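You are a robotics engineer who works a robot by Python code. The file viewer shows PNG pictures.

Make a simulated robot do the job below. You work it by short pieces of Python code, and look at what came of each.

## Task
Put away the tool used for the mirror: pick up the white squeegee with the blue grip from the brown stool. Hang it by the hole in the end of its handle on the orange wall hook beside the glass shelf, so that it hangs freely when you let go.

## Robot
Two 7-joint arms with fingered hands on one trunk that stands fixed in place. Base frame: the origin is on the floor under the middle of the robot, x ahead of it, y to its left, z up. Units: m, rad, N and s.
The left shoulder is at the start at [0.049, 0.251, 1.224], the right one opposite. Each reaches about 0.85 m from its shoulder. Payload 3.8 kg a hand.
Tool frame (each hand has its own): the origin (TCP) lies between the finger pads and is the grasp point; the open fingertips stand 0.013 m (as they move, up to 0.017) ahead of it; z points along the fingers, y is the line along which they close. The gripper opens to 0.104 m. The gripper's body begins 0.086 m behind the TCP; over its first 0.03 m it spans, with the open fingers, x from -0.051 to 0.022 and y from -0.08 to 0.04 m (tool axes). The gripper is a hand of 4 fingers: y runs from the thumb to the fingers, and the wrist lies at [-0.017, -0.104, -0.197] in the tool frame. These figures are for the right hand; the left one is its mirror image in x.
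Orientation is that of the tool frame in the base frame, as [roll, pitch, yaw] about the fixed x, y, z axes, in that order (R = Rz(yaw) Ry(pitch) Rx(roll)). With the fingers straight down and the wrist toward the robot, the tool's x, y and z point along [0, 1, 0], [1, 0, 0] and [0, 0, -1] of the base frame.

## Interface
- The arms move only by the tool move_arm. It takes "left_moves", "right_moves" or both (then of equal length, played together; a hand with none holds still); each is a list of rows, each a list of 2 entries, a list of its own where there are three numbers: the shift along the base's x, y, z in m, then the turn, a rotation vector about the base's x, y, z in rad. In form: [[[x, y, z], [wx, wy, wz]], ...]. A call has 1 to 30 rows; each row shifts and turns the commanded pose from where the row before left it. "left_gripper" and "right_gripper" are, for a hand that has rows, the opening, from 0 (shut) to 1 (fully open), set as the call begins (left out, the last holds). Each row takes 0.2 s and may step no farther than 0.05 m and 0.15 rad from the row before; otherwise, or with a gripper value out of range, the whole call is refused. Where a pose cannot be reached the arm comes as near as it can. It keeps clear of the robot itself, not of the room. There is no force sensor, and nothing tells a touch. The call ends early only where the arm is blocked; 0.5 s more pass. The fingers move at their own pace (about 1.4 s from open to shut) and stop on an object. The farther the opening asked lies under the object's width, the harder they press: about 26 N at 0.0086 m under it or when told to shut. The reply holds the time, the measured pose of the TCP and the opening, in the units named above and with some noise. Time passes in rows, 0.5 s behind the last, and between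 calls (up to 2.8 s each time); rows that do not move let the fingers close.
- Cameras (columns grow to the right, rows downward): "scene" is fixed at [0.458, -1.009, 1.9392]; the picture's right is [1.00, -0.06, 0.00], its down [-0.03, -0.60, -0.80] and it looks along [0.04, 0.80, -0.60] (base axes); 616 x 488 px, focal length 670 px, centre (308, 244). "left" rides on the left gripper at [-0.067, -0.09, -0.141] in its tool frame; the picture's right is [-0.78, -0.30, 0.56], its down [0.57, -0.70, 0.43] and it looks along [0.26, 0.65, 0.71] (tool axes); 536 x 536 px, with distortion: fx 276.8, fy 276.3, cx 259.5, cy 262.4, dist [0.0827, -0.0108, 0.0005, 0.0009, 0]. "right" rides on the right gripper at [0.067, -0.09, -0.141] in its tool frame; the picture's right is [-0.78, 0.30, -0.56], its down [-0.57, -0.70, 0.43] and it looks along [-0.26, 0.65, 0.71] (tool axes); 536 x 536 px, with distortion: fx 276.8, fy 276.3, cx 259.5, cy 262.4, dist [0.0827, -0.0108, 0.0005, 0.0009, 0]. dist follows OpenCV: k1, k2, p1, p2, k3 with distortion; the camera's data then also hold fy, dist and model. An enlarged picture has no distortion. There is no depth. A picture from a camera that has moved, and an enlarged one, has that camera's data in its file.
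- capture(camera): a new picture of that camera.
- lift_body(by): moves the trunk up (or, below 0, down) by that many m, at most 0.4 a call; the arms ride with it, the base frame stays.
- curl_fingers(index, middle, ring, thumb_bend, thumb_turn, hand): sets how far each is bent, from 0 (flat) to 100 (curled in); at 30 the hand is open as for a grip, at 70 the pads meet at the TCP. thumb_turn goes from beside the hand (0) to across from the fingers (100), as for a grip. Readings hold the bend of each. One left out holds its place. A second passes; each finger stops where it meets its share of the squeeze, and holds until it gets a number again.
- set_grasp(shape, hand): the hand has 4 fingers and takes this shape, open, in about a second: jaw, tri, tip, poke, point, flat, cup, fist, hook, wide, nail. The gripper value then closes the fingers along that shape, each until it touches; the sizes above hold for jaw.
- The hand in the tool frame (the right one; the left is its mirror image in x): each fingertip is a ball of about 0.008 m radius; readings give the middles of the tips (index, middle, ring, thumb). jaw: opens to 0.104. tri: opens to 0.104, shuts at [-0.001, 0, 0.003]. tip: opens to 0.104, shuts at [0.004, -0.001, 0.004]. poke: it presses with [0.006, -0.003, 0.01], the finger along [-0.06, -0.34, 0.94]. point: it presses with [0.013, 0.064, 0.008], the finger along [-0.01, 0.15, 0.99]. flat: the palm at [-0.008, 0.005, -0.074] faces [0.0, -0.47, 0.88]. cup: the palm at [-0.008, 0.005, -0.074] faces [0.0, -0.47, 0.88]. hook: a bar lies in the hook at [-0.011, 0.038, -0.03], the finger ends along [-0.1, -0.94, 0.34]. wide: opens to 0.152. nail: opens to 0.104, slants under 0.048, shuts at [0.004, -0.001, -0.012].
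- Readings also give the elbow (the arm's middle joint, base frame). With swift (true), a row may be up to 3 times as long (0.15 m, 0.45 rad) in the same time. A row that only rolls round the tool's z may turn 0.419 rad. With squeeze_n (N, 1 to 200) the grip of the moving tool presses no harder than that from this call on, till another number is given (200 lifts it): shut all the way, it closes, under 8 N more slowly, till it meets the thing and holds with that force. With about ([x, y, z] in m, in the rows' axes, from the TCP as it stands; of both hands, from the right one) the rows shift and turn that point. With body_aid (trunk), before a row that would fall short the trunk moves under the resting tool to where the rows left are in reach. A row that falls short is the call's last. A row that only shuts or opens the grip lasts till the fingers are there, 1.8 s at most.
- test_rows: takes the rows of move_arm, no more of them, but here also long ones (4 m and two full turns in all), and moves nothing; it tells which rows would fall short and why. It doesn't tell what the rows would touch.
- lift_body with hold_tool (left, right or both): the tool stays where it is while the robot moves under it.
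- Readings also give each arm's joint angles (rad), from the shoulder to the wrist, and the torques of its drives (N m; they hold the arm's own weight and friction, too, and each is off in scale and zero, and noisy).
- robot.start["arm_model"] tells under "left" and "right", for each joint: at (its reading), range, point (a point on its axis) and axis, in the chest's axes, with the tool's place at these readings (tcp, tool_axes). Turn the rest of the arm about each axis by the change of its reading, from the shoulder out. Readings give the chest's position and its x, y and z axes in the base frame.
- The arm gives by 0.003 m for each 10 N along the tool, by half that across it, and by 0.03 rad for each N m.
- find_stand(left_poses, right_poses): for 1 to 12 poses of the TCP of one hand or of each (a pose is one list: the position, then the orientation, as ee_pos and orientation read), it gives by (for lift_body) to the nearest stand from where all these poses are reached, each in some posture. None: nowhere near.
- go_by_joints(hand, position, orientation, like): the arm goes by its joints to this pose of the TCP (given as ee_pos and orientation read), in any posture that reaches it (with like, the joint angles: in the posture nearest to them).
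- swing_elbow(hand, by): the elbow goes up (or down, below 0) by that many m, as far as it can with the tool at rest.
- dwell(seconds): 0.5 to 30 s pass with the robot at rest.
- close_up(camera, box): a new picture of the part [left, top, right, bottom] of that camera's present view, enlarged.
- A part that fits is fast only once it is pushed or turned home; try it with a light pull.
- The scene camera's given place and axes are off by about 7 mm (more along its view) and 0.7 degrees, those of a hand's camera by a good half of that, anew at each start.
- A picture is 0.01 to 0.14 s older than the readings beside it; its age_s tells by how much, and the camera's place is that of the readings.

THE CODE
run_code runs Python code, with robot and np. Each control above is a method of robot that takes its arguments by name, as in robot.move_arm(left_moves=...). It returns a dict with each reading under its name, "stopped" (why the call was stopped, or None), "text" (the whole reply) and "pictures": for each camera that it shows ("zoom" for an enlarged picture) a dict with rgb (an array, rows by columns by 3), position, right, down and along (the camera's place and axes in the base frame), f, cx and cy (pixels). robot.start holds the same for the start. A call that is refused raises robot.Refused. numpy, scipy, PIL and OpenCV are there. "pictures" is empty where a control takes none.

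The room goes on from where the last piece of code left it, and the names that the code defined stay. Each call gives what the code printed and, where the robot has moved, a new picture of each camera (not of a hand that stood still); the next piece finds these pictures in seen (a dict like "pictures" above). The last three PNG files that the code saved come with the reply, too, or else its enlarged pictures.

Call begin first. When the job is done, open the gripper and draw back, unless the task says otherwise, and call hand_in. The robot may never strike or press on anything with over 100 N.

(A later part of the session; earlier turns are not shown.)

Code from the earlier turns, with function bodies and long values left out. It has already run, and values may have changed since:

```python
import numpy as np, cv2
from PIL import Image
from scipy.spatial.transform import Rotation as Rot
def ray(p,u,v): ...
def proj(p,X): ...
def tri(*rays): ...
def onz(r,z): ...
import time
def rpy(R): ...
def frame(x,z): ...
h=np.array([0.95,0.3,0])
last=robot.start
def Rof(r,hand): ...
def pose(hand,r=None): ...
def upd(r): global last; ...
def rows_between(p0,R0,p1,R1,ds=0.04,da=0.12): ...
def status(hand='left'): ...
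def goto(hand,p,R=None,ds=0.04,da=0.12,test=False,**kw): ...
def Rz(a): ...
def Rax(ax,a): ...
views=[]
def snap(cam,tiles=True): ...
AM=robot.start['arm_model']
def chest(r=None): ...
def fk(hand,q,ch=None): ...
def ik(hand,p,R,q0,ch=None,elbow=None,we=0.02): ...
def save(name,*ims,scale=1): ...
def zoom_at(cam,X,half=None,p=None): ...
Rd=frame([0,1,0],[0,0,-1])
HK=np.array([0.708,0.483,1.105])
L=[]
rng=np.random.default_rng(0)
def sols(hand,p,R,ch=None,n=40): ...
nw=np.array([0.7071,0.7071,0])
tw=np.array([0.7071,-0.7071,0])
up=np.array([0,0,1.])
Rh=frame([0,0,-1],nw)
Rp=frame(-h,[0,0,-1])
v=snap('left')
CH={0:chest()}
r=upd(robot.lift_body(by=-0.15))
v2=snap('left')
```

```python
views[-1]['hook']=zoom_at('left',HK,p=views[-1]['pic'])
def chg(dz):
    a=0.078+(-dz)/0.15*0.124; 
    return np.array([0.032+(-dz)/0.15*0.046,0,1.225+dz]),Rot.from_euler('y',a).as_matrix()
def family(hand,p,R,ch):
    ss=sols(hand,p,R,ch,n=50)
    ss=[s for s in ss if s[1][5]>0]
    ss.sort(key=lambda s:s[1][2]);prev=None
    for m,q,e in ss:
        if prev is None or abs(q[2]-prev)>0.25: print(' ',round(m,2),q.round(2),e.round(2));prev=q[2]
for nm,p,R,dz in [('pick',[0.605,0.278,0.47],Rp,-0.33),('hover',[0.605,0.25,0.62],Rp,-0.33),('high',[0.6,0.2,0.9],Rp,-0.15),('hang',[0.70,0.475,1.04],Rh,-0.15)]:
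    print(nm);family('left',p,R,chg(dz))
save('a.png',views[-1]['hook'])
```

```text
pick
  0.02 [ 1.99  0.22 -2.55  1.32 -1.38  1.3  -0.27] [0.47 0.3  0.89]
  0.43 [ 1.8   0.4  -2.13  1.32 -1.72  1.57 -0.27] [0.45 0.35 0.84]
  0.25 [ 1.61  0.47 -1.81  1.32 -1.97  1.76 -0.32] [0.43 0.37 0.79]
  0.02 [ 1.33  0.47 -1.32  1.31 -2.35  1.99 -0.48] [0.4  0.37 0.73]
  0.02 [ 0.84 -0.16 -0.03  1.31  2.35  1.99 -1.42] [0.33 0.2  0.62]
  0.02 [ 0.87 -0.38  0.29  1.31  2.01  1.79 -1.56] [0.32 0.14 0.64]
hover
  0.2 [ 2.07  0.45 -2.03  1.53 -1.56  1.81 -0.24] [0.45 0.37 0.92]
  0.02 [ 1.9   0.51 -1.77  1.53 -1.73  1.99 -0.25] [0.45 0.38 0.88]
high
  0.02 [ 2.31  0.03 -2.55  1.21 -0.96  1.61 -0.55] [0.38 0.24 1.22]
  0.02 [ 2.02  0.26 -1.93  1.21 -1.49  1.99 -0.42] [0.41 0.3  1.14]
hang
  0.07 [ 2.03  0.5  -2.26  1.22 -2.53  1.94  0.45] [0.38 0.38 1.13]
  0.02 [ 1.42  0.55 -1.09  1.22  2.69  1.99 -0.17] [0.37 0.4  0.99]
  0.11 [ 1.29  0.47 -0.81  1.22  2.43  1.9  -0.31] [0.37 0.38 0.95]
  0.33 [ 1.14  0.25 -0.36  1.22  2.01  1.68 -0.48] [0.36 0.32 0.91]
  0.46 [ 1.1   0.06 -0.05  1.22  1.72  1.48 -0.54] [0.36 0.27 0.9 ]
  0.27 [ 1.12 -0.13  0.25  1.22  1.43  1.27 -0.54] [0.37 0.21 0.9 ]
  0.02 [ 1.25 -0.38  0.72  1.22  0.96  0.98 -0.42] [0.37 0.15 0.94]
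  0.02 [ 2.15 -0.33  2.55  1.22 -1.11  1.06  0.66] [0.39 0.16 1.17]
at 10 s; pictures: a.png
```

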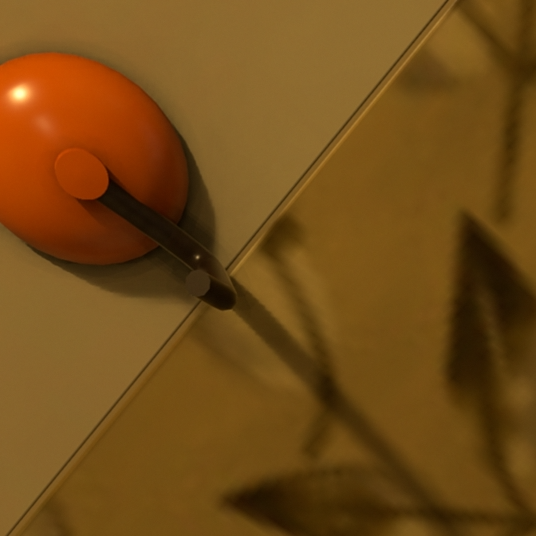

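```python
r=upd(robot.lift_body(by=0.15));status('left');status('right');print(r['chest position'])
t=goto('right',[0.40,-0.36,1.12],Rz(35)@Rd,test=True)
if 'every row' in t['text']: goto('right',[0.40,-0.36,1.12],Rz(35)@Rd)
for nm,p,R,dz in [('mid',[0.5,0.15,1.1],Rz(80)@Rd,0),('mid2',[0.5,0.15,1.05],Rz(60)@Rd,0),('hang',[0.70,0.475,1.04],Rh,0),('hang',[0.70,0.475,1.04],Rh,-0.07),('prehang',[0.63,0.40,1.04],Rh,0)]:
    print(nm,dz);family('left',p,R,chg(dz))
```

```text
left pos [0.4608, 0.2191, 1.2199] rpy [-3.142, 0.004, 2.097] w 0.1038 elbow [0.1699, 0.4092, 1.4771] q [-0.304, 2.557, 0.796, 2.058, 1.763, -1.295, 1.674] stopped None
right pos [0.4492, -0.204, 1.1995] rpy [-3.14, -0.001, 2.271] w 0.104 elbow [0.2684, -0.4851, 1.2037] q [1.461, 0.876, -0.714, 2.051, -1.618, 1.667, -2.749] stopped None
[0.0328, -0.0005, 1.2248]
right hand would fall short: row 5 (row 5: joint 7 at its end (1 is at the shoulder); short by 0.035 m and 0.017 rad; another posture of the arm reaches the last pose; with body_aid the robot looks for a place from which the rows are in reach)
right fingertips at the last pose, as now bent (base frame): [[0.441, -0.316, 1.118], [0.455, -0.334, 1.117], [0.469, -0.354, 1.121], [0.351, -0.394, 1.12]]
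mid 0
  0.02 [ 2.52 -0.04 -2.55  1.64 -0.97  1.36 -0.74] [0.27 0.22 1.45]
  0.25 [ 2.22  0.24 -2.1   1.64 -1.36  1.76 -0.57] [0.33 0.3  1.39]
  0.02 [ 2.01  0.32 -1.82  1.64 -1.55  1.99 -0.54] [0.35 0.32 1.33]
mid2 0
  0.02 [ 2.48  0.01 -2.55  1.83 -1.25  1.13 -0.78] [0.28 0.23 1.45]
  0.43 [ 2.17  0.3  -2.14  1.83 -1.59  1.58 -0.71] [0.33 0.32 1.37]
  0.08 [ 1.84  0.42 -1.74  1.83 -1.85  1.93 -0.76] [0.35 0.35 1.28]
hang 0
  0.17 [ 1.45  0.15 -2.39  0.38 -2.39  1.56  0.47] [0.36 0.28 1.14]
  0.14 [ 1.4   0.18 -2.05  0.38 -2.72  1.6   0.42] [0.36 0.28 1.13]
  0.35 [ 1.2   0.16 -0.89  0.38  2.43  1.57  0.21] [0.35 0.28 1.1 ]
  0.35 [ 1.16  0.11 -0.53  0.38  2.08  1.51  0.16] [0.34 0.27 1.1 ]
  0.35 [1.13 0.02 0.   0.38 1.56 1.41 0.13] [0.34 0.26 1.09]
  0.31 [ 1.17 -0.09  0.63  0.38  0.93  1.3   0.18] [0.35 0.24 1.1 ]
  0.28 [ 1.21 -0.13  0.93  0.38  0.62  1.25  0.22] [0.35 0.23 1.1 ]
  0.28 [ 1.43 -0.12  2.26  0.38 -0.76  1.27  0.47] [0.36 0.23 1.14]
hang -0.07
  0.02 [ 1.85  0.29 -2.55  0.94 -2.26  1.72  0.61] [0.38 0.32 1.17]
  0.16 [ 1.71  0.41 -2.13  0.94 -2.65  1.85  0.46] [0.38 0.35 1.14]
  0.44 [ 1.03  0.04 -0.03  0.94  1.66  1.44 -0.26] [0.34 0.26 0.98]
  0.32 [ 1.04 -0.08  0.22  0.94  1.42  1.31 -0.26] [0.34 0.23 0.98]
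  0.15 [ 1.12 -0.25  0.64  0.94  0.99  1.11 -0.18] [0.35 0.18 1.  ]
  0.02 [ 1.27 -0.38  1.09  0.94  0.5   0.97 -0.  ] [0.36 0.15 1.04]
  0.02 [ 1.85 -0.24  2.55  0.94 -1.09  1.15  0.67] [0.39 0.19 1.17]
prehang 0
  0.02 [ 1.71  0.2  -2.55  1.12 -2.16  1.9   0.84] [0.37 0.3  1.22]
  0.02 [ 0.95  0.31 -0.89  1.11  2.36  1.99 -0.03] [0.3  0.33 1.04]
  0.23 [ 0.8   0.13 -0.46  1.11  1.94  1.78 -0.17] [0.28 0.28 1.  ]
  0.29 [ 0.74 -0.11 -0.03  1.11  1.51  1.51 -0.21] [0.27 0.21 0.99]
  0.12 [ 0.76 -0.28  0.26  1.11  1.23  1.33 -0.17] [0.27 0.17 1.  ]
at 12 s; pictures: scene, right, left
```

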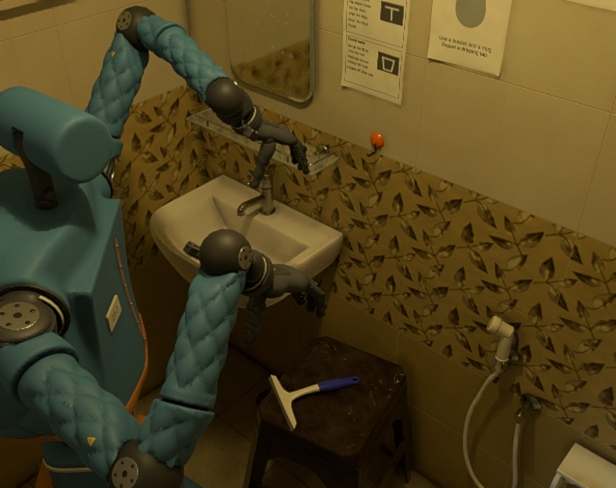

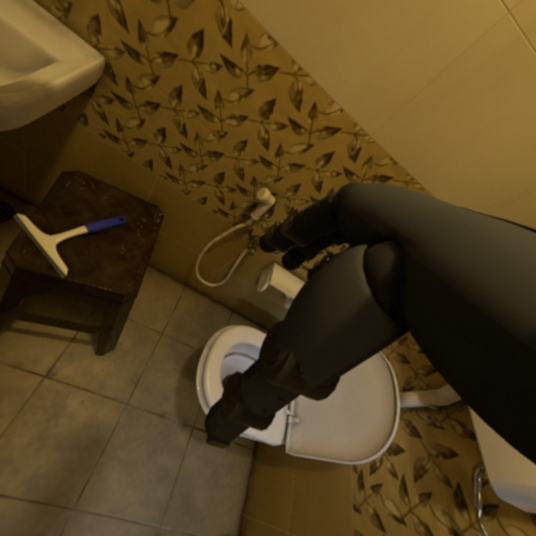

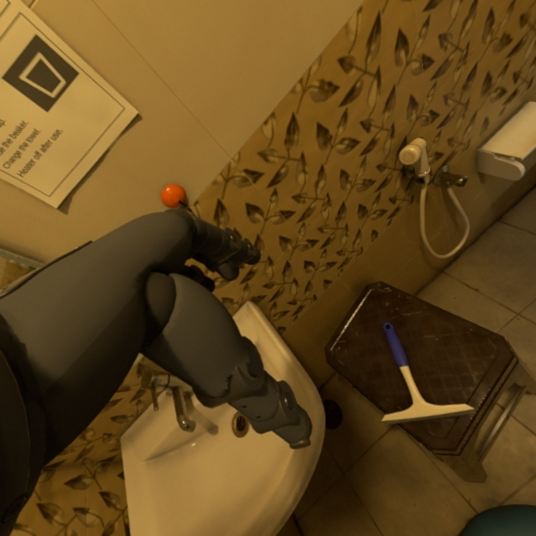

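```python
t=goto('right',[0.42,-0.36,1.12],Rz(10)@Rd,test=True)
if 'every row' in t['text']: goto('right',[0.42,-0.36,1.12],Rz(10)@Rd)
def family(hand,p,R,ch,sg=-1):
    ss=sols(hand,p,R,ch,n=50)
    ss=[s for s in ss if s[1][5]*sg>0]
    ss.sort(key=lambda s:s[1][2]);prev=None
    for m,q,e in ss:
        if prev is None or abs(q[2]-prev)>0.2: print(' ',round(m,2),q.round(2),e.round(2));prev=q[2]
for nm,p,R,dz in [('pick',[0.605,0.278,0.47],Rp,-0.33),('pick',[0.605,0.278,0.47],Rp,-0.27),('hover',[0.605,0.25,0.6],Rp,-0.27),('mid2',[0.5,0.15,1.05],Rz(60)@Rd,0),('hang',[0.70,0.475,1.04],Rh,-0.15),('hangtilt',[0.68,0.455,1.05],Rax(tw,-25)@Rh,-0.15),('prehang',[0.63,0.40,1.04],Rh,-0.15)]:
    print(nm,dz,R[:,2]);family('left',p,R,chg(dz))
```

```text
every row is in reach
right fingertips at the last pose, as now bent (base frame): [[0.476, -0.337, 1.118], [0.481, -0.36, 1.117], [0.485, -0.383, 1.121], [0.361, -0.37, 1.12]]
right pos [0.4175, -0.3567, 1.1228] rpy [-3.138, 0.001, 1.748] w 0.104 elbow [0.1008, -0.5734, 1.2201] q [1.086, 1.487, -0.625, 2.267, -1.714, 1.358, -2.546] stopped None
pick -0.33 [ 0.  0. -1.]
  0.12 [ 1.89  0.33 -2.31  1.31  1.56 -1.46  2.88] [0.46 0.33 0.86]
  0.14 [ 1.73  0.43 -2.01  1.31  1.32 -1.65  2.86] [0.45 0.36 0.82]
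  0.17 [ 1.52  0.48 -1.65  1.31  1.06 -1.84  2.78] [0.42 0.37 0.77]
  0.02 [ 1.33  0.47 -1.32  1.31  0.79 -1.99  2.66] [0.4  0.37 0.73]
  0.02 [ 0.87 -0.38  0.29  1.32 -1.13 -1.79  1.58] [0.32 0.14 0.64]
pick -0.27 [ 0.  0. -1.]
  0.05 [ 1.73  0.15 -2.52  1.01  1.74 -1.28  2.76] [0.45 0.28 0.88]
  0.23 [ 1.65  0.24 -2.28  1.01  1.52 -1.41  2.77] [0.44 0.3  0.86]
  0.28 [ 1.49  0.33 -1.88  1.01  1.18 -1.6   2.72] [0.42 0.33 0.83]
  0.1 [ 1.06  0.26 -0.92  1.01  0.3  -1.91  2.39] [0.36 0.31 0.73]
  0.19 [ 0.85 -0.12 -0.05  1.01 -0.68 -1.82  1.91] [0.32 0.21 0.7 ]
  0.14 [ 0.87 -0.27  0.22  1.01 -0.97 -1.71  1.8 ] [0.32 0.17 0.7 ]
  0.02 [ 0.91 -0.38  0.47  1.01 -1.2  -1.59  1.74] [0.33 0.14 0.72]
hover -0.27 [ 0.  0. -1.]
  0.09 [ 2.06  0.21 -2.47  1.34  1.82 -1.43  2.83] [0.45 0.3  0.99]
  0.03 [ 1.58  0.44 -1.6   1.34  1.13 -1.97  2.78] [0.42 0.36 0.86]
  0.02 [ 0.92 -0.37  0.16  1.34 -1.11 -1.99  1.54] [0.33 0.14 0.72]
mid2 0 [ 0.  0. -1.]
  0.37 [ 2.12  0.33 -2.07  1.83  1.51 -1.64  2.43] [0.33 0.33 1.35]
  0.18 [ 1.95  0.4  -1.87  1.83  1.38 -1.82  2.41] [0.35 0.35 1.31]
  0.02 [ 1.78  0.43 -1.66  1.83  1.24 -1.99  2.36] [0.35 0.36 1.26]
hang -0.15 [0.7071 0.7071 0.    ]
  0.02 [ 2.15  0.38 -2.55  1.22  0.89 -1.82 -2.56] [0.39 0.35 1.16]
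  0.02 [ 1.95  0.55 -2.07  1.22  0.45 -1.99 -2.79] [0.38 0.39 1.11]
  0.02 [ 1.42  0.55 -1.09  1.22 -0.45 -1.99  2.97] [0.37 0.4  0.99]
  0.41 [ 1.1   0.05 -0.03  1.22 -1.44 -1.47  2.6 ] [0.36 0.26 0.9 ]
  0.22 [ 1.13 -0.18  0.33  1.22 -1.79 -1.21  2.61] [0.37 0.2  0.91]
  0.08 [ 1.2  -0.32  0.58  1.22 -2.04 -1.05  2.67] [0.37 0.16 0.93]
  0.02 [ 2.15 -0.33  2.55  1.22  2.03 -1.06 -2.48] [0.39 0.16 1.17]
hangtilt -0.15 [ 0.6409  0.6409 -0.4226]
  0.02 [ 2.36  0.38 -2.55  1.3   1.26 -1.74 -2.89] [0.36 0.35 1.22]
  0.06 [ 2.27  0.48 -2.34  1.3   1.09 -1.85 -2.94] [0.36 0.38 1.2 ]
  0.02 [ 1.28  0.26 -0.38  1.3  -0.86 -1.99  2.26] [0.39 0.32 0.95]
  0.19 [ 1.24  0.08 -0.11  1.3  -1.14 -1.82  2.15] [0.39 0.27 0.94]
  0.27 [ 1.25 -0.14  0.2   1.3  -1.45 -1.6   2.08] [0.39 0.21 0.94]
  0.11 [ 1.3  -0.29  0.44  1.3  -1.67 -1.42  2.08] [0.39 0.17 0.96]
prehang -0.15 [0.7071 0.7071 0.    ]
  0.02 [ 1.03  0.3  -0.55  1.59 -1.14 -1.99  2.51] [0.34 0.33 0.88]
  0.21 [ 0.95  0.13 -0.33  1.59 -1.35 -1.8   2.44] [0.33 0.28 0.86]
  0.33 [ 0.91 -0.07 -0.11  1.59 -1.55 -1.58  2.41] [0.33 0.22 0.85]
  0.13 [ 0.9  -0.27  0.1   1.59 -1.75 -1.37  2.43] [0.32 0.17 0.85]
at 14 s; pictures: scene, right
```

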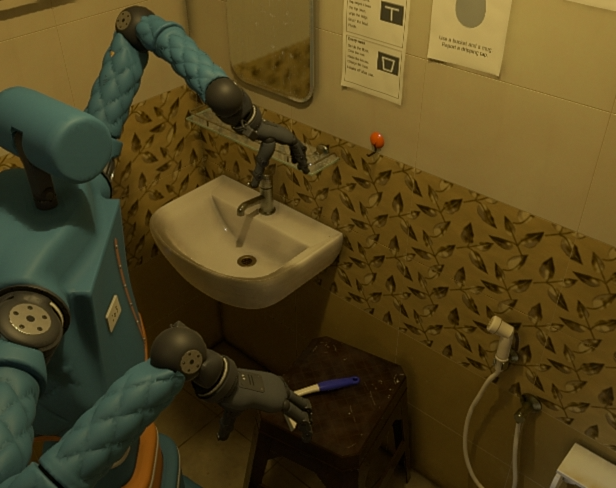

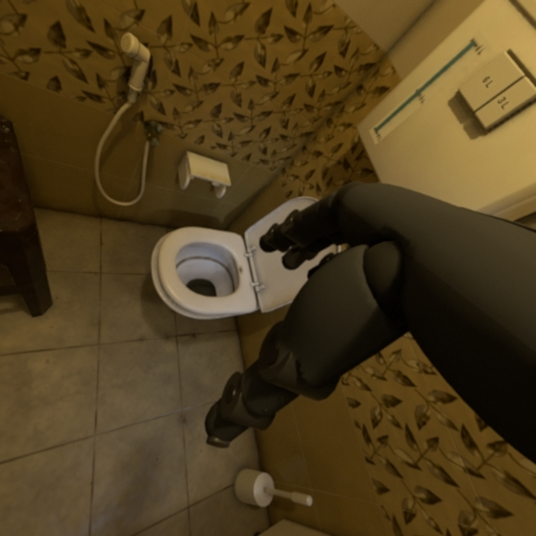

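```python
snap('right')
def simpath(q0,q1,n=8):
    for s in np.linspace(0,1,n+1):
        p,R,pts=fk('left',np.array(q0)*(1-s)+np.array(q1)*s)
        print(round(s,2),'tcp',p.round(2),'elbow',pts[3].round(2),'wrist',pts[5].round(2),'wall',round((1.21-p[0]-p[1])*.707,2))
qa=last['left_joint angles']
qb,e=ik('left',np.array([0.48,0.12,1.10]),Rz(50)@Rd,np.array([2.12,0.33,-2.07,1.83,1.51,-1.64,2.43]));print(qb,e)
simpath(qa,qb)
Rc=Rz(-35)@Rax(tw,-20)@Rh
qc,e=ik('left',np.array([0.62,0.2,1.02]),Rc,np.array([0.8,0,-0.1,1.3,-1.5,-1.3,2.5]));print(qc,e)
simpath(qb,qc)
print('direct');simpath(qa,qc)
save('a.png',views[-1]['pic'])
```

```text
[ 2.2155  0.325  -1.981   1.8947  1.5503 -1.66    2.3119] 6.893253337975458e-07
0.0 tcp [0.46 0.22 1.22] elbow [0.17 0.41 1.48] wrist [0.36 0.18 1.42] wall 0.38
0.12 tcp [0.45 0.36 1.26] elbow [0.09 0.48 1.44] wrist [0.34 0.32 1.45] wall 0.28
0.25 tcp [0.42 0.45 1.22] elbow [0.04 0.54 1.36] wrist [0.32 0.44 1.42] wall 0.24
0.38 tcp [0.43 0.45 1.16] elbow [0.05 0.57 1.27] wrist [0.33 0.48 1.35] wall 0.24
0.5 tcp [0.45 0.37 1.1 ] elbow [0.11 0.57 1.21] wrist [0.37 0.46 1.3 ] wall 0.27
0.62 tcp [0.47 0.26 1.09] elbow [0.19 0.53 1.19] wrist [0.42 0.37 1.28] wall 0.34
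0.75 tcp [0.47 0.16 1.08] elbow [0.27 0.48 1.22] wrist [0.44 0.24 1.29] wall 0.41
0.88 tcp [0.46 0.11 1.08] elbow [0.32 0.41 1.29] wrist [0.43 0.13 1.3 ] wall 0.45
1.0 tcp [0.48 0.12 1.1 ] elbow [0.32 0.33 1.38] wrist [0.4  0.05 1.3 ] wall 0.43
[ 0.4671 -0.2867 -0.2899  1.6303 -1.2761 -1.3624  2.3045] 3.942058473485731e-06
0.0 tcp [0.48 0.12 1.1 ] elbow [0.32 0.33 1.38] wrist [0.4  0.05 1.3 ] wall 0.43
0.12 tcp [0.51 0.02 1.09] elbow [0.35 0.3  1.33] wrist [0.38 0.01 1.28] wall 0.48
0.25 tcp [ 0.53 -0.07  1.12] elbow [0.37 0.27 1.27] wrist [ 0.37 -0.02  1.27] wall 0.53
0.38 tcp [ 0.54 -0.13  1.16] elbow [0.37 0.25 1.2 ] wrist [ 0.37 -0.04  1.27] wall 0.57
0.5 tcp [ 0.57 -0.14  1.2 ] elbow [0.36 0.23 1.14] wrist [ 0.38 -0.04  1.26] wall 0.55
0.62 tcp [ 0.61 -0.09  1.22] elbow [0.33 0.21 1.08] wrist [ 0.4  -0.03  1.25] wall 0.49
0.75 tcp [ 0.65 -0.01  1.19] elbow [0.3  0.19 1.03] wrist [ 0.42 -0.01  1.21] wall 0.41
0.88 tcp [0.66 0.1  1.12] elbow [0.25 0.17 0.98] wrist [0.45 0.03 1.16] wall 0.32
1.0 tcp [0.62 0.2  1.02] elbow [0.19 0.15 0.95] wrist [0.45 0.06 1.07] wall 0.28
direct
0.0 tcp [0.46 0.22 1.22] elbow [0.17 0.41 1.48] wrist [0.36 0.18 1.42] wall 0.38
0.12 tcp [0.51 0.36 1.27] elbow [0.13 0.5  1.41] wrist [0.36 0.32 1.43] wall 0.23
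0.25 tcp [0.52 0.51 1.26] elbow [0.09 0.55 1.32] wrist [0.36 0.44 1.39] wall 0.12
0.38 tcp [0.51 0.62 1.19] elbow [0.07 0.57 1.21] wrist [0.35 0.51 1.3 ] wall 0.05
0.5 tcp [0.51 0.66 1.08] elbow [0.08 0.54 1.1 ] wrist [0.36 0.53 1.19] wall 0.03
0.62 tcp [0.52 0.62 0.98] elbow [0.1  0.48 1.  ] wrist [0.39 0.48 1.08] wall 0.05
0.75 tcp [0.56 0.51 0.92] elbow [0.13 0.38 0.94] wrist [0.42 0.37 1.02] wall 0.1
0.88 tcp [0.6  0.36 0.93] elbow [0.17 0.27 0.92] wrist [0.45 0.22 1.01] wall 0.17
1.0 tcp [0.62 0.2  1.02] elbow [0.19 0.15 0.95] wrist [0.45 0.06 1.07] wall 0.28
at 14 s; pictures: a.png
```

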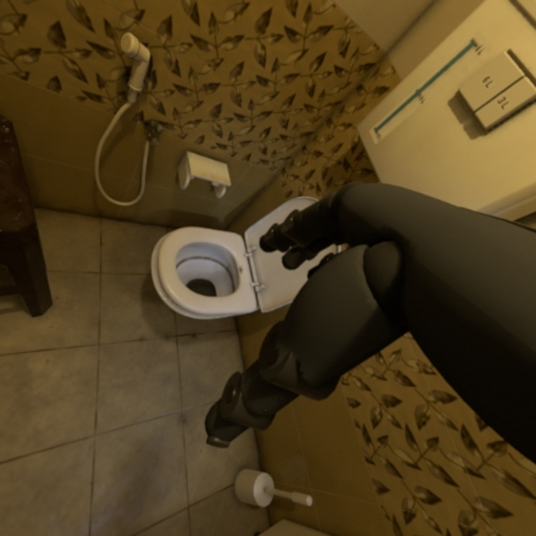

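```python
def gojoint(q,hand='left'):
    p,R,_=fk(hand,q)
    r=upd(robot.go_by_joints(hand=hand,position=[float(x) for x in p],orientation=[float(x) for x in rpy(R)],like=[float(x) for x in q]))
    status(hand);return r
try:
    r=gojoint(qb);print(r['text'][:300])
except robot.Refused as e: print('refused',e)
```

```text
refused it found no way there; nothing moved
at 14 s; pictures: scene
```

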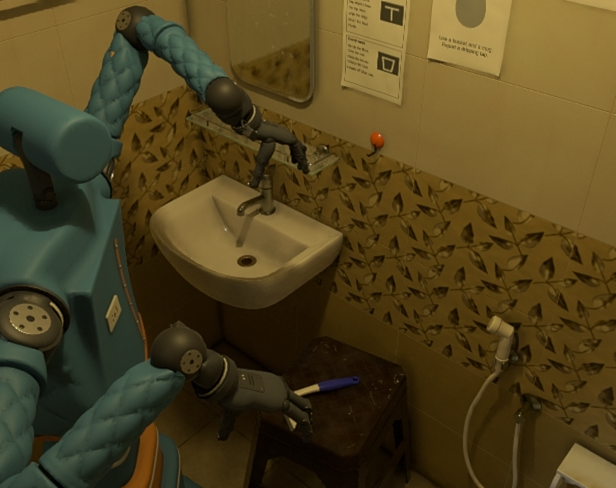

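```python
qa=np.array(last['left_joint angles'])
qs=[qa*(1-s)+qb*s for s in (0.35,0.65,1.0)]
qs[0][3]+=0.15;qs[1][3]+=0.1
prev=qa
for q in qs:
    simpath(prev,q,3);prev=q
for q in qs:
    try:
        r=gojoint(q)
        if r['stopped'] or np.abs(np.array(r['left_joint angles'])-q).max()>0.5: print('differs',q);break
    except robot.Refused as e: print('refused',e);break
v=snap('left');save('a.png',v['pic'])
```

```text
0.0 tcp [0.46 0.22 1.22] elbow [0.17 0.41 1.48] wrist [0.36 0.18 1.42] wall 0.38
0.33 tcp [0.44 0.35 1.24] elbow [0.09 0.48 1.45] wrist [0.34 0.31 1.44] wall 0.3
0.67 tcp [0.41 0.41 1.21] elbow [0.05 0.53 1.38] wrist [0.31 0.4  1.41] wall 0.27
1.0 tcp [0.4  0.41 1.15] elbow [0.04 0.56 1.29] wrist [0.31 0.44 1.35] wall 0.28
0.0 tcp [0.4  0.41 1.15] elbow [0.04 0.56 1.29] wrist [0.31 0.44 1.35] wall 0.28
0.33 tcp [0.42 0.37 1.11] elbow [0.08 0.57 1.23] wrist [0.34 0.44 1.31] wall 0.3
0.67 tcp [0.44 0.3  1.09] elbow [0.14 0.56 1.19] wrist [0.38 0.4  1.28] wall 0.33
1.0 tcp [0.45 0.22 1.08] elbow [0.21 0.53 1.19] wrist [0.41 0.32 1.28] wall 0.38
0.0 tcp [0.45 0.22 1.08] elbow [0.21 0.53 1.19] wrist [0.41 0.32 1.28] wall 0.38
0.33 tcp [0.45 0.14 1.08] elbow [0.28 0.47 1.23] wrist [0.43 0.22 1.29] wall 0.44
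0.67 tcp [0.45 0.11 1.08] elbow [0.32 0.4  1.3 ] wrist [0.42 0.12 1.3 ] wall 0.46
1.0 tcp [0.48 0.12 1.1 ] elbow [0.32 0.33 1.38] wrist [0.4  0.05 1.3 ] wall 0.43
left pos [0.4005, 0.4074, 1.152] rpy [-2.612, 0.373, 2.908] w 0.1038 elbow [0.0422, 0.5658, 1.3013] q [0.576, 1.794, -0.175, 2.164, 1.696, -1.412, 1.906] stopped None
left pos [0.4483, 0.2179, 1.0866] rpy [-2.277, 0.277, 2.777] w 0.1038 elbow [0.2148, 0.53, 1.1819] q [1.312, 1.098, -0.963, 2.066, 1.621, -1.562, 2.107] stopped None
left pos [0.4817, 0.118, 1.0982] rpy [-3.137, 0.002, 2.441] w 0.1038 elbow [0.3201, 0.3313, 1.375] q [2.183, 0.335, -1.939, 1.902, 1.527, -1.696, 2.321] stopped None
at 21 s; pictures: scene, left, a.png
```

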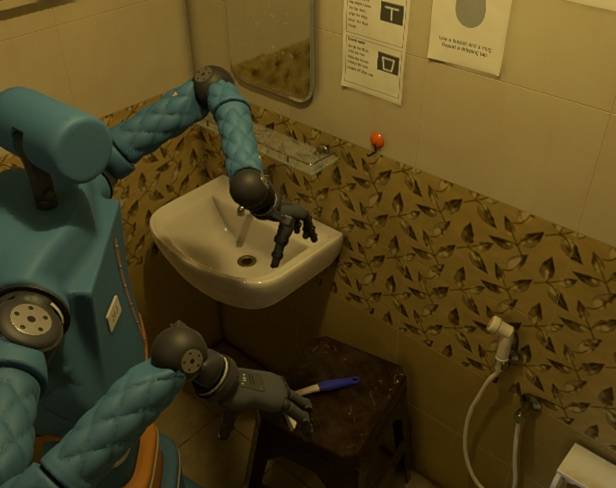

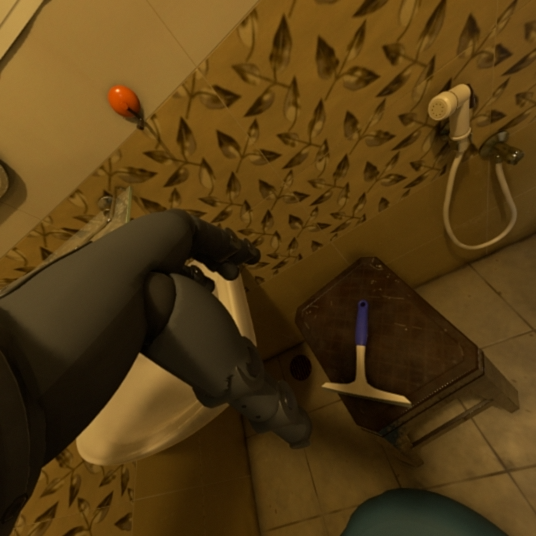

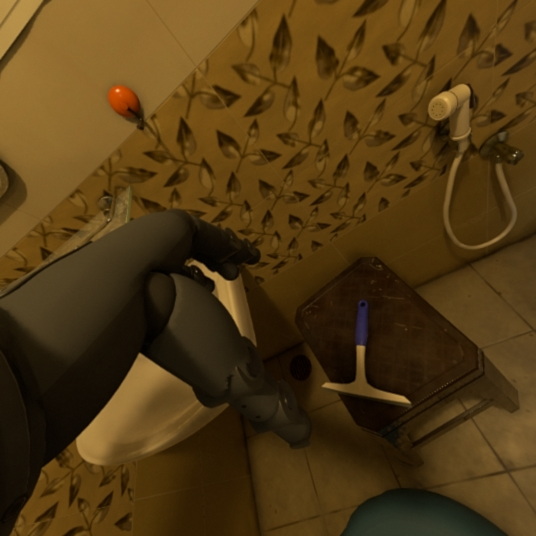

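```python
views[-1]['hook']=zoom_at('left',HK,p=views[-1]['pic'])
qa=np.array(last['left_joint angles'])
qc=np.array([0.62,0.0,-0.25,1.55,-1.3,-1.55,2.35])
print(fk('left',qc)[:2])
qs=[qa*(1-s)+qc*s for s in (0.35,0.7,1.0)]
prev=qa
for q in qs:
    simpath(prev,q,3);prev=q
if min((1.21-fk('left',qa*(1-s)+qc*s)[0][:2].sum())*.707 for s in np.linspace(0,1,20))>0.17:
  for q in qs:
    try:
        r=gojoint(q)
        if r['stopped'] or np.abs(np.array(r['left_joint angles'])-q).max()>0.5: print('differs',q);break
        v=snap('left');v['hook']=zoom_at('left',HK,p=v['pic'])
    except robot.Refused as e: print('refused',e);break
save('a.png',*[v['pic'] for v in views[-3:]]);save('b.png',*[v['hook'] for v in views[-4:]])
```

```text
(array([0.6185, 0.3592, 1.0678]), array([[-0.2936, -0.4949,  0.8178],
       [ 0.0137,  0.8532,  0.5213],
       [-0.9559,  0.1643, -0.2437]]))
0.0 tcp [0.48 0.12 1.1 ] elbow [0.32 0.33 1.38] wrist [0.4  0.05 1.3 ] wall 0.43
0.33 tcp [0.52 0.04 1.11] elbow [0.35 0.31 1.33] wrist [0.39 0.02 1.29] wall 0.46
0.67 tcp [ 0.56 -0.01  1.14] elbow [0.36 0.3  1.28] wrist [0.39 0.   1.29] wall 0.47
1.0 tcp [ 0.59 -0.04  1.18] elbow [0.37 0.29 1.23] wrist [ 0.4  -0.    1.29] wall 0.47
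0.0 tcp [ 0.59 -0.04  1.18] elbow [0.37 0.29 1.23] wrist [ 0.4  -0.    1.29] wall 0.47
0.33 tcp [ 0.63 -0.03  1.22] elbow [0.37 0.28 1.18] wrist [0.42 0.01 1.29] wall 0.44
0.67 tcp [0.66 0.02 1.23] elbow [0.35 0.27 1.12] wrist [0.44 0.03 1.27] wall 0.37
1.0 tcp [0.69 0.1  1.22] elbow [0.33 0.26 1.07] wrist [0.47 0.06 1.24] wall 0.3
0.0 tcp [0.69 0.1  1.22] elbow [0.33 0.26 1.07] wrist [0.47 0.06 1.24] wall 0.3
0.33 tcp [0.69 0.19 1.18] elbow [0.31 0.25 1.03] wrist [0.49 0.09 1.2 ] wall 0.23
0.67 tcp [0.67 0.28 1.13] elbow [0.28 0.25 1.  ] wrist [0.5  0.13 1.15] wall 0.19
1.0 tcp [0.62 0.36 1.07] elbow [0.24 0.24 0.96] wrist [0.5  0.17 1.08] wall 0.16
Traceback (most recent call last):
  File "code16", line 17, in <module>
    save('a.png',*[v['pic'] for v in views[-3:]]);save('b.png',*[v['hook'] for v in views[-4:]])
                                                                 ~^^^^^^^^
KeyError: 'hook'
at 21 s; pictures: a.png
```

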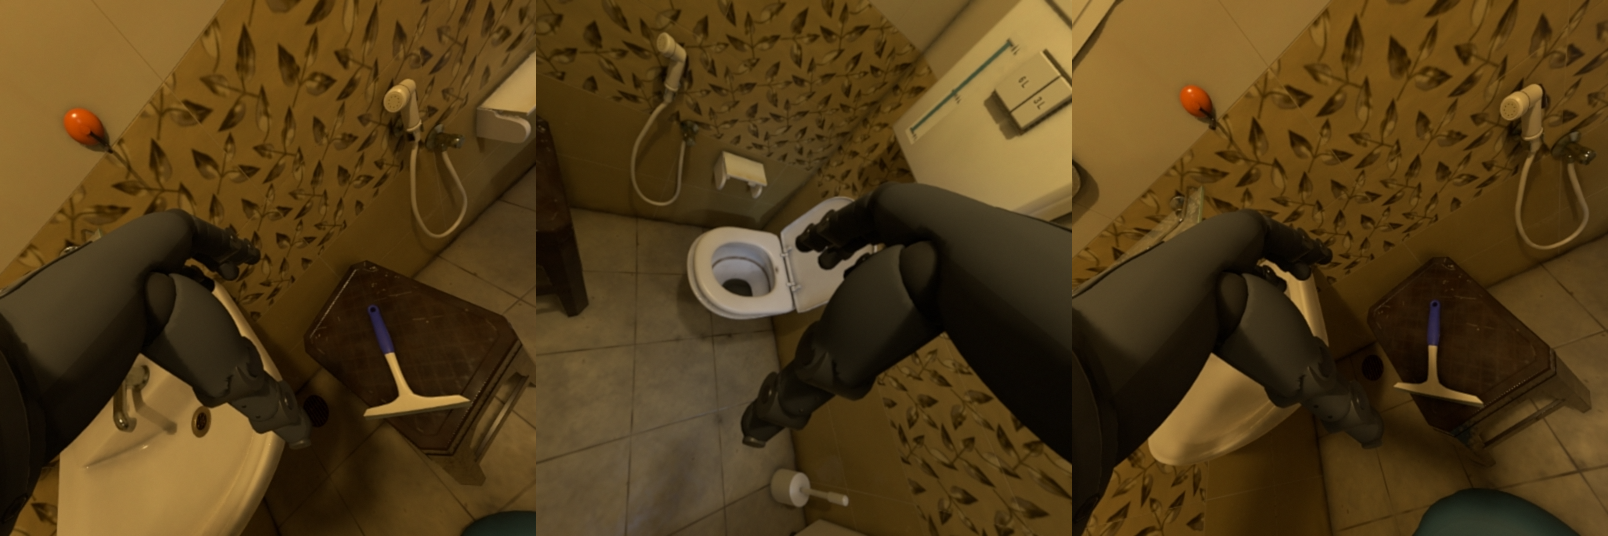

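```python
qc=np.array([0.62,-0.08,-0.25,1.58,-1.3,-1.47,2.35])
qs=[qa*(1-s)+qc*s for s in (0.35,0.7,1.0)]
simpath(qs[1],qs[2],3)
L=[]
for q in qs:
    try:
        r=gojoint(q)
        if r['stopped'] or np.abs(np.array(r['left_joint angles'])-q).max()>0.5: print('differs',q);break
        v=snap('left');v['hook']=zoom_at('left',HK,p=v['pic']);L.append(v)
    except robot.Refused as e: print('refused',e);break
save('a.png',*[v['pic'] for v in L]);save('b.png',*[v['hook'] for v in L])
```

```text
0.0 tcp [0.68 0.06 1.24] elbow [0.33 0.24 1.07] wrist [0.46 0.04 1.25] wall 0.33
0.33 tcp [0.69 0.15 1.2 ] elbow [0.31 0.23 1.03] wrist [0.48 0.07 1.22] wall 0.27
0.67 tcp [0.67 0.24 1.15] elbow [0.28 0.22 1.  ] wrist [0.49 0.1  1.16] wall 0.21
1.0 tcp [0.63 0.32 1.08] elbow [0.24 0.22 0.97] wrist [0.5  0.14 1.1 ] wall 0.18
left pos [0.5769, -0.0667, 1.1833] rpy [2.985, 0.816, 2.091] w 0.1038 elbow [0.3708, 0.281, 1.2146] q [1.6, 0.176, -1.299, 1.799, 0.503, -1.658, 2.292] stopped None
left pos [0.6788, 0.0615, 1.2361] rpy [-3.005, 1.414, 2.906] w 0.1038 elbow [0.3621, 0.3078, 1.1628] q [1.428, 0.26, -1.199, 1.679, -0.079, -1.665, 2.745] stopped None
left pos [0.6341, 0.3145, 1.0791] rpy [2.707, 1.319, 3.134] w 0.1038 elbow [0.2689, 0.2995, 0.9878] q [0.749, 0.202, -0.597, 1.588, -0.983, -1.782, 2.48] stopped None
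at 28 s; pictures: scene, left, a.png, b.png
```

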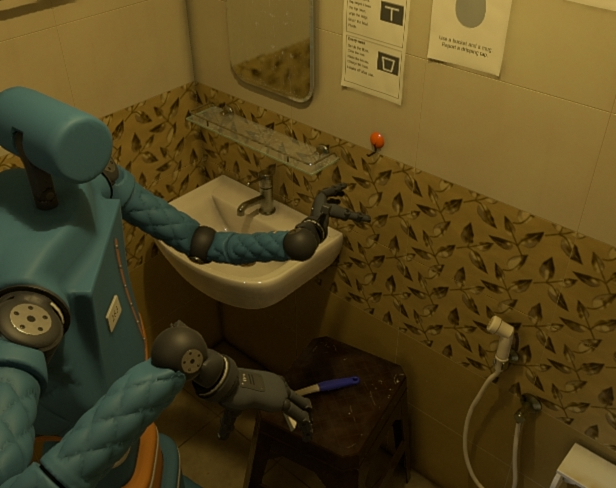

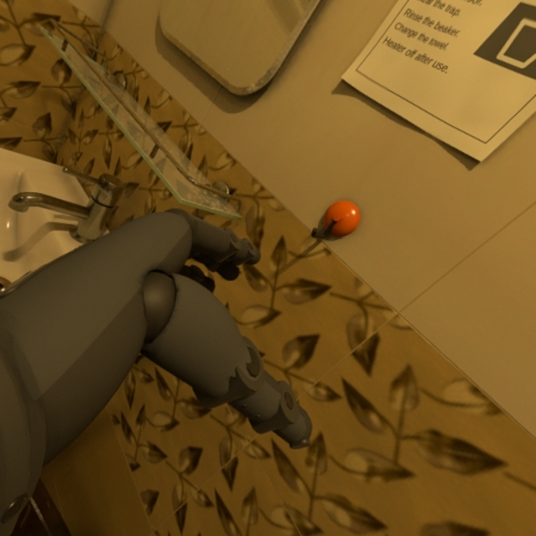

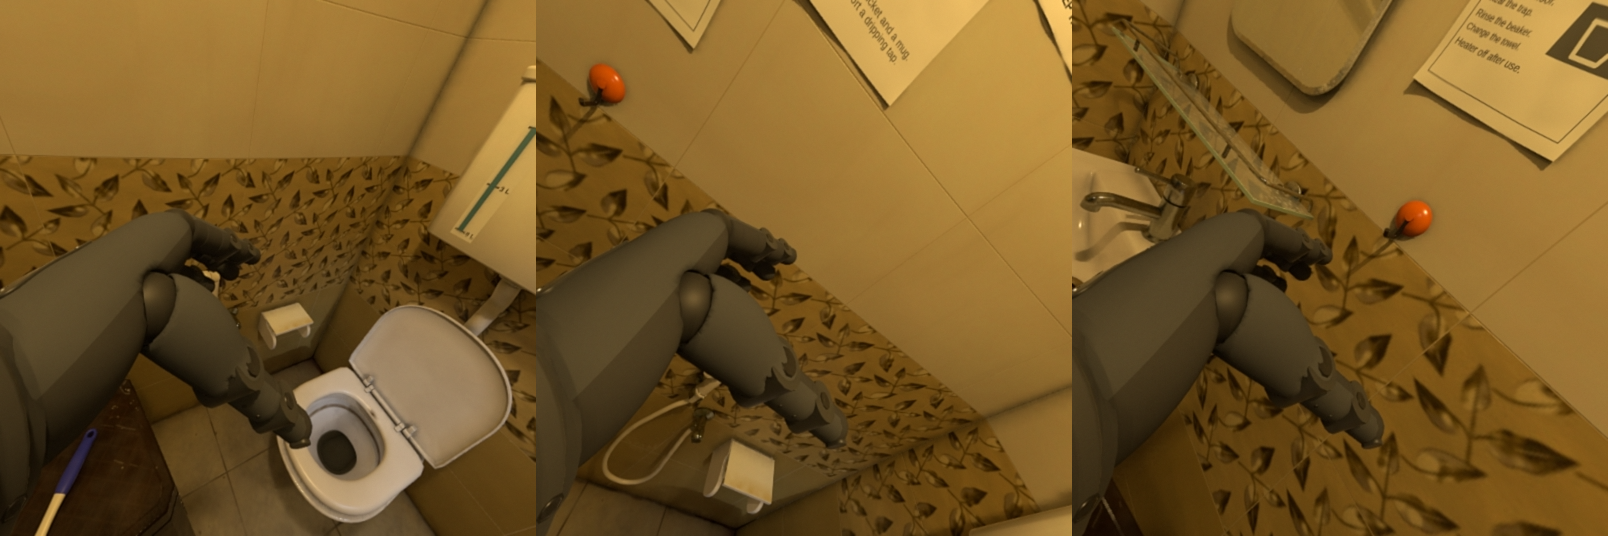

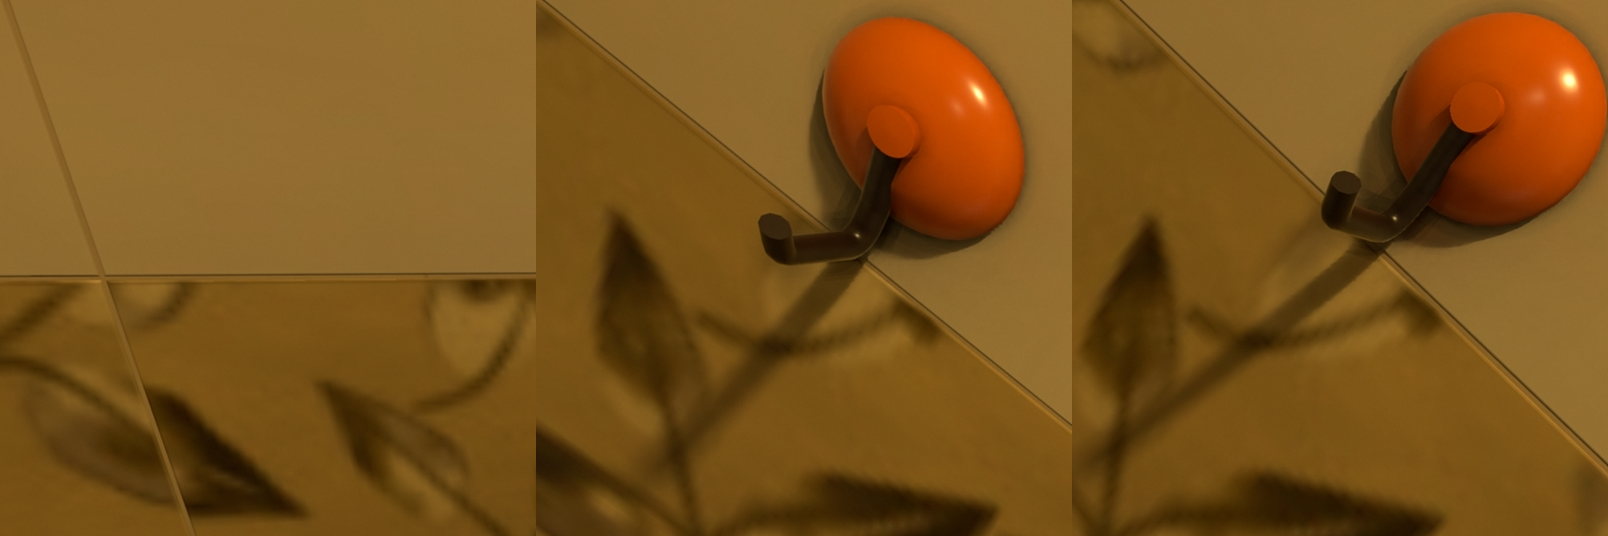

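```python
hm=np.ones((536,536),np.uint8)
cv2.fillPoly(hm,[np.array([(0,280),(100,228),(160,202),(200,205),(268,240),(266,275),(232,290),(265,360),(318,415),(316,455),(280,455),(190,405),(145,365),(50,470),(25,536),(0,536)])],0)
HM={'left':hm,'right':np.ones((536,536),np.uint8)}
cv2.fillPoly(HM['right'],[np.array([(536,215),(400,180),(345,175),(255,232),(255,262),(285,280),(255,355),(200,410),(200,452),(235,455),(340,400),(410,345),(536,470)])],0)
def ortho(v,O,U,V,W,H,res):
    jj,ii=np.meshgrid(np.arange(W),np.arange(H))
    X=O+jj[...,None]*res*U+ii[...,None]*res*V
    out=np.zeros((H,W),np.float32);ok=np.zeros((H,W),bool)
    p=v['pic'];D=X-p['position'];z=D@p['along'];x=(D@p['right'])/z;y=(D@p['down'])/z
    for t in v['tiles']:
        u=(x*t['f']+t['cx']).astype(np.float32);w=(y*t['f']+t['cy']).astype(np.float32)
        g=cv2.cvtColor(t['rgb'],cv2.COLOR_RGB2GRAY).astype(np.float32)
        m=(z>0.05)&(u>0)&(u<g.shape[1]-1)&(w>0)&(w<g.shape[0]-1)
        im=cv2.remap(g,u,w,cv2.INTER_CUBIC);out[m]=im[m];ok|=m
    if v['cam']!='scene':
        r2=np.minimum(x*x+y*y,3);k=1+0.0827*r2-0.0108*r2*r2
        mm=cv2.remap(HM[v['cam']],(x*k*p['f']+p['cx']).astype(np.float32),(y*k*p['f']+p['cy']).astype(np.float32),cv2.INTER_NEAREST,borderValue=0)
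        ok&=mm>0
    dist=np.linalg.norm(D,axis=2);cs=np.abs(D@np.cross(U,V))/dist
    q=(dist/v['tiles'][0]['f']/cs)
    ok&=(cs>0.3)
    return out,ok,q
def tracks_on(vs,O,U,V,W,H,res,hw=14,sr=22,thr=0.88,maxn=150):
    os_=[ortho(v,O,U,V,W,H,res) for v in vs]
    ims=[cv2.GaussianBlur(np.log(o[0].clip(0)+8),(0,0),1.0) for o in os_]
    er=[cv2.erode(o[1].astype(np.uint8),np.ones((2*hw+3,2*hw+3),np.uint8),borderValue=0) for o in os_]
    taken=np.ones((H,W),np.uint8);T=[]
    b=hw+sr+2;taken[:b]=0;taken[-b:]=0;taken[:,:b]=0;taken[:,-b:]=0
    for a in np.argsort([np.median(o[2][o[1]]) if o[1].any() else 9 for o in os_]):
        m=er[a]&taken
        if m.sum()<100:continue
        pts=cv2.goodFeaturesToTrack(ims[a],maxn,0.03,16,mask=m,blockSize=9)
        if pts is None:continue
        for x,y in pts[:,0].astype(int):
            tp=ims[a][y-hw:y+hw+1,x-hw:x+hw+1];tr={a:O+x*res*U+y*res*V}
            for c in range(len(vs)):
                if c==a or not er[c][y,x]:continue
                rr=cv2.matchTemplate(ims[c][y-hw-sr:y+hw+sr+1,x-hw-sr:x+hw+sr+1],tp,cv2.TM_CCOEFF_NORMED)
                _,mx,_,(i,j)=cv2.minMaxLoc(rr)
                if mx<thr or i in(0,2*sr) or j in (0,2*sr) or not er[c][y+j-sr,x+i-sr]:continue
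                dx=.5*(rr[j,i-1]-rr[j,i+1])/(rr[j,i-1]-2*mx+rr[j,i+1]);dy=.5*(rr[j-1,i]-rr[j+1,i])/(rr[j-1,i]-2*mx+rr[j+1,i])
                tr[c]=O+(x+i-sr+dx)*res*U+(y+j-sr+dy)*res*V
            if len(tr)>=3:
                T.append(tr);cv2.circle(taken,(int(x),int(y)),12,0,-1)
    return T,os_
t0=time.time()
Ow=np.array([0.725,0.495,1.55])-0.45*tw
Tw,osw=tracks_on(views,Ow,tw,-up,1000,750,0.0015)
print(len(Tw),time.time()-t0,[ (v['cam'],sum(i in t for t in Tw)) for i,v in enumerate(views)])
save('a.png',*[np.dstack([(osw[i][0]*osw[i][1]*1.5).clip(0,255)]*3)[::2,::2] for i in (4,6,10)])
```

```text
882 5.638939142227173 [('left', 518), ('right', 649), ('scene', 526), ('right', 429), ('scene', 526), ('left', 523), ('left', 329), ('left', 534), ('left', 403), ('right', 369), ('left', 391), ('left', 325), ('left', 227), ('left', 157)]
at 28 s; pictures: a.png
```

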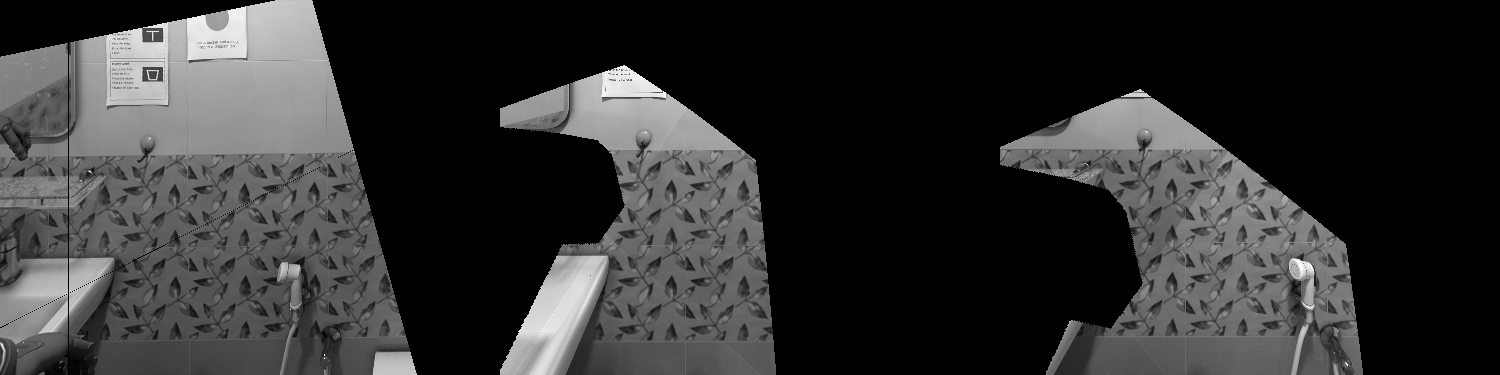

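```python
import inspect
def ortho(v,O,U,V,W,H,res):
    jj,ii=np.meshgrid(np.arange(W),np.arange(H))
    X=O+jj[...,None]*res*U+ii[...,None]*res*V
    out=np.zeros((H,W),np.float32);ok=np.zeros((H,W),bool)
    p=v['pic'];D=X-p['position'];z=D@p['along'];x=(D@p['right'])/z;y=(D@p['down'])/z
    for t in v['tiles']:
        u=(x*t['f']+t['cx']).astype(np.float32);w=(y*t['f']+t['cy']).astype(np.float32)
        g=cv2.cvtColor(t['rgb'],cv2.COLOR_RGB2GRAY).astype(np.float32)
        m=(z>0.05)&(u>-1)&(u<g.shape[1])&(w>-1)&(w<g.shape[0])
        im=cv2.remap(g,u,w,cv2.INTER_CUBIC,borderMode=cv2.BORDER_REPLICATE);out[m]=im[m];ok|=m
    if v['cam']!='scene':
        r2=np.minimum(x*x+y*y,3);k=1+0.0827*r2-0.0108*r2*r2
        mm=cv2.remap(HM[v['cam']],(x*k*p['f']+p['cx']).astype(np.float32),(y*k*p['f']+p['cy']).astype(np.float32),cv2.INTER_NEAREST,borderValue=0)
        ok&=mm>0
    dist=np.linalg.norm(D,axis=2);cs=np.abs(D@np.cross(U,V))/dist
    q=(dist/v['tiles'][0]['f']/cs)
    ok&=(cs>0.3)
    return out,ok,q
def camR(p):
    M=np.stack([p['right'],p['down'],p['along']],1);u,_,vt=np.linalg.svd(M);return u@vt
CAMS=['left','right','scene']
from scipy.sparse import lil_matrix
def ba(vs,T,extra=[]):
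    obs=[]
    for k,tr in enumerate(T):
        for i,X in tr.items():
            c=camR(vs[i]['pic']).T@(X-vs[i]['pic']['position']);obs.append((k,i,c[0]/c[2],c[1]/c[2]))
    obs=np.array(obs);K=obs[:,0].astype(int);I=obs[:,1].astype(int);xy=obs[:,2:]
    nv=len(vs);ci=np.array([CAMS.index(v['cam']) for v in vs])
    Rs=np.array([camR(v['pic']) for v in vs]);Ps=np.array([v['pic']['position'] for v in vs])
    fs=np.array([v['pic']['f']*2 for v in vs])
    X=np.array([np.mean(list(t.values()),0) for t in T])
    c=np.zeros((3+nv,6))
    sg=np.array([[.004]*3+[.007]*3]*2+[[.008]*3+[.012]*3]+[([.0005]*3+[.002]*3 if v['cam']!='scene' else [1e-6]*6) for v in vs])
    def res(c,X):
        d=c[ci]+c[3:]
        R=Rs@Rot.from_rotvec(d[:,3:]).as_matrix();P=Ps+np.einsum('nij,nj->ni',Rs,d[:,:3])
        y=np.einsum('nji,nj->ni',R[I],X[K]-P[I]);return (y[:,:2]/y[:,2:]-xy)*fs[I,None]/0.5
    for it in range(25):
        r=res(c,X);n=np.linalg.norm(r,axis=1);s=max(1.5,20*0.6**it);w=1/(1+(n/s)**2)
        Jc=np.zeros((len(K),2,6));Jx=np.zeros((len(K),2,3))
        for j in range(6):
            c2=c.copy();c2[3:,j]+=1e-6;Jc[:,:,j]=(res(c2,X)-r)/1e-6
        for j in range(3):
            X2=X.copy();X2[:,j]+=1e-6;Jx[:,:,j]=(res(c,X2)-r)/1e-6
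        N=(3+nv)*6;J=np.zeros((len(K),2,N));ar=np.arange(len(K))
        for j in range(6):
            J[ar,:,ci[I]*6+j]=Jc[:,:,j];J[ar,:,(3+I)*6+j]=Jc[:,:,j]
        Jf=(J*np.sqrt(w)[:,None,None]).reshape(-1,N)
        A=Jf.T@Jf+np.diag(1/sg.ravel()**2);g_=Jf.T@(r*np.sqrt(w)[:,None]).ravel()+c.ravel()/sg.ravel()**2
        Vv=np.zeros((len(X),3,3));np.add.at(Vv,K,np.einsum('n,nai,naj->nij',w,Jx,Jx));Vv+=np.eye(3)*100
        gx=np.zeros((len(X),3));np.add.at(gx,K,np.einsum('n,nai,na->ni',w,Jx,r))
        Wm=np.zeros((len(X),N,3));np.add.at(Wm,K,np.einsum('n,nai,naj->nij',w,J,Jx))
        Vi=np.linalg.inv(Vv);WV=Wm@Vi
        Sx=A-np.einsum('kia,kja->ij',WV,Wm,optimize=True);gs=g_-np.einsum('kia,ka->i',WV,gx)
        dc=-np.linalg.solve(Sx,gs);dX=-np.einsum('kab,kb->ka',Vi,gx+np.einsum('kia,i->ka',Wm,dc))
        c+=dc.reshape(-1,6);X+=dX
    r=res(c,X);n=np.linalg.norm(r,axis=1)*0.5
    sd=np.sqrt(np.diag(np.linalg.inv(Sx))).reshape(-1,6)
    good=np.array([np.max(n[K==k])<1.5 for k in range(len(X))])
    print('median px',np.median(n),'good',good.sum(),len(X));print(c[:3],'\nsd',sd[:3]);print('per view rms',c[3:].std(0))
    return c,X,good
def alltracks(vs):
    Tw,_=tracks_on(vs,Ow,tw,-up,1000,750,0.0015)
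    Tf,_=tracks_on(vs,np.array([0.725,0.495,0.0])-0.3*tw,tw,-nw,600,400,0.003,thr=0.85,sr=14)
    Ts,_=tracks_on(vs,np.array([0.33,0.52,0.455]),np.array([1.,0,0]),np.array([0,-1.,0]),420,420,0.0012,thr=0.85,sr=24)
    return Tw,Tf,Ts
t0=time.time()
Tw,Tf,Ts=alltracks(views);print(len(Tw),len(Tf),len(Ts))
CC,XX,good=ba(views,Tw+Tf+Ts);print(time.time()-t0)
def planes():
    global WN,WD
    W=XX[:len(Tw)][good[:len(Tw)]]
    for th in (0.02,0.008,0.003,0.002):
        c=W.mean(0);n=np.linalg.svd(W-c,full_matrices=False)[2][2];n*=np.sign(n[0]);W=W[np.abs((W-c)@n)<th]
    WN,WD=n,c@n
    print('wall',n,c@n,len(W),((W-c)@n).std(),np.degrees(np.arctan2(n[1],n[0])))
    F=XX[len(Tw):len(Tw)+len(Tf)][good[len(Tw):len(Tw)+len(Tf)]];print('floor',np.percentile(F[:,2],[10,25,50,75,90]))
    F=XX[len(Tw)+len(Tf):][good[len(Tw)+len(Tf):]];print('stool',np.percentile(F[:,2],[10,25,50,75,90]))
planes()
save('a.png',np.zeros((8,8,3)))
```

```text
884 39 199
median px 0.13061812315809943 good 976 1122
[[ 0.0018 -0.0066 -0.0095  0.001  -0.004  -0.0006]
 [-0.002   0.0035  0.003   0.0045  0.0121  0.003 ]
 [-0.0045 -0.0047 -0.0081  0.0112 -0.0019  0.006 ]] 
sd [[0.0003 0.0003 0.0005 0.001  0.0009 0.0011]
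 [0.0006 0.0006 0.0006 0.0014 0.0014 0.0014]
 [0.0012 0.0011 0.0016 0.0008 0.0009 0.001 ]]
per view rms [0.0005 0.0005 0.0005 0.0009 0.0006 0.0008]
16.772623777389526
wall [0.7061 0.7081 0.0006] 0.8482503712603476 817 0.0003740743942568325 45.077588722367764
floor [0.0026 0.0032 0.0048 0.4849 0.4949]
stool [0.4914 0.4918 0.4922 0.4936 0.5048]
at 28 s; pictures: a.png
```

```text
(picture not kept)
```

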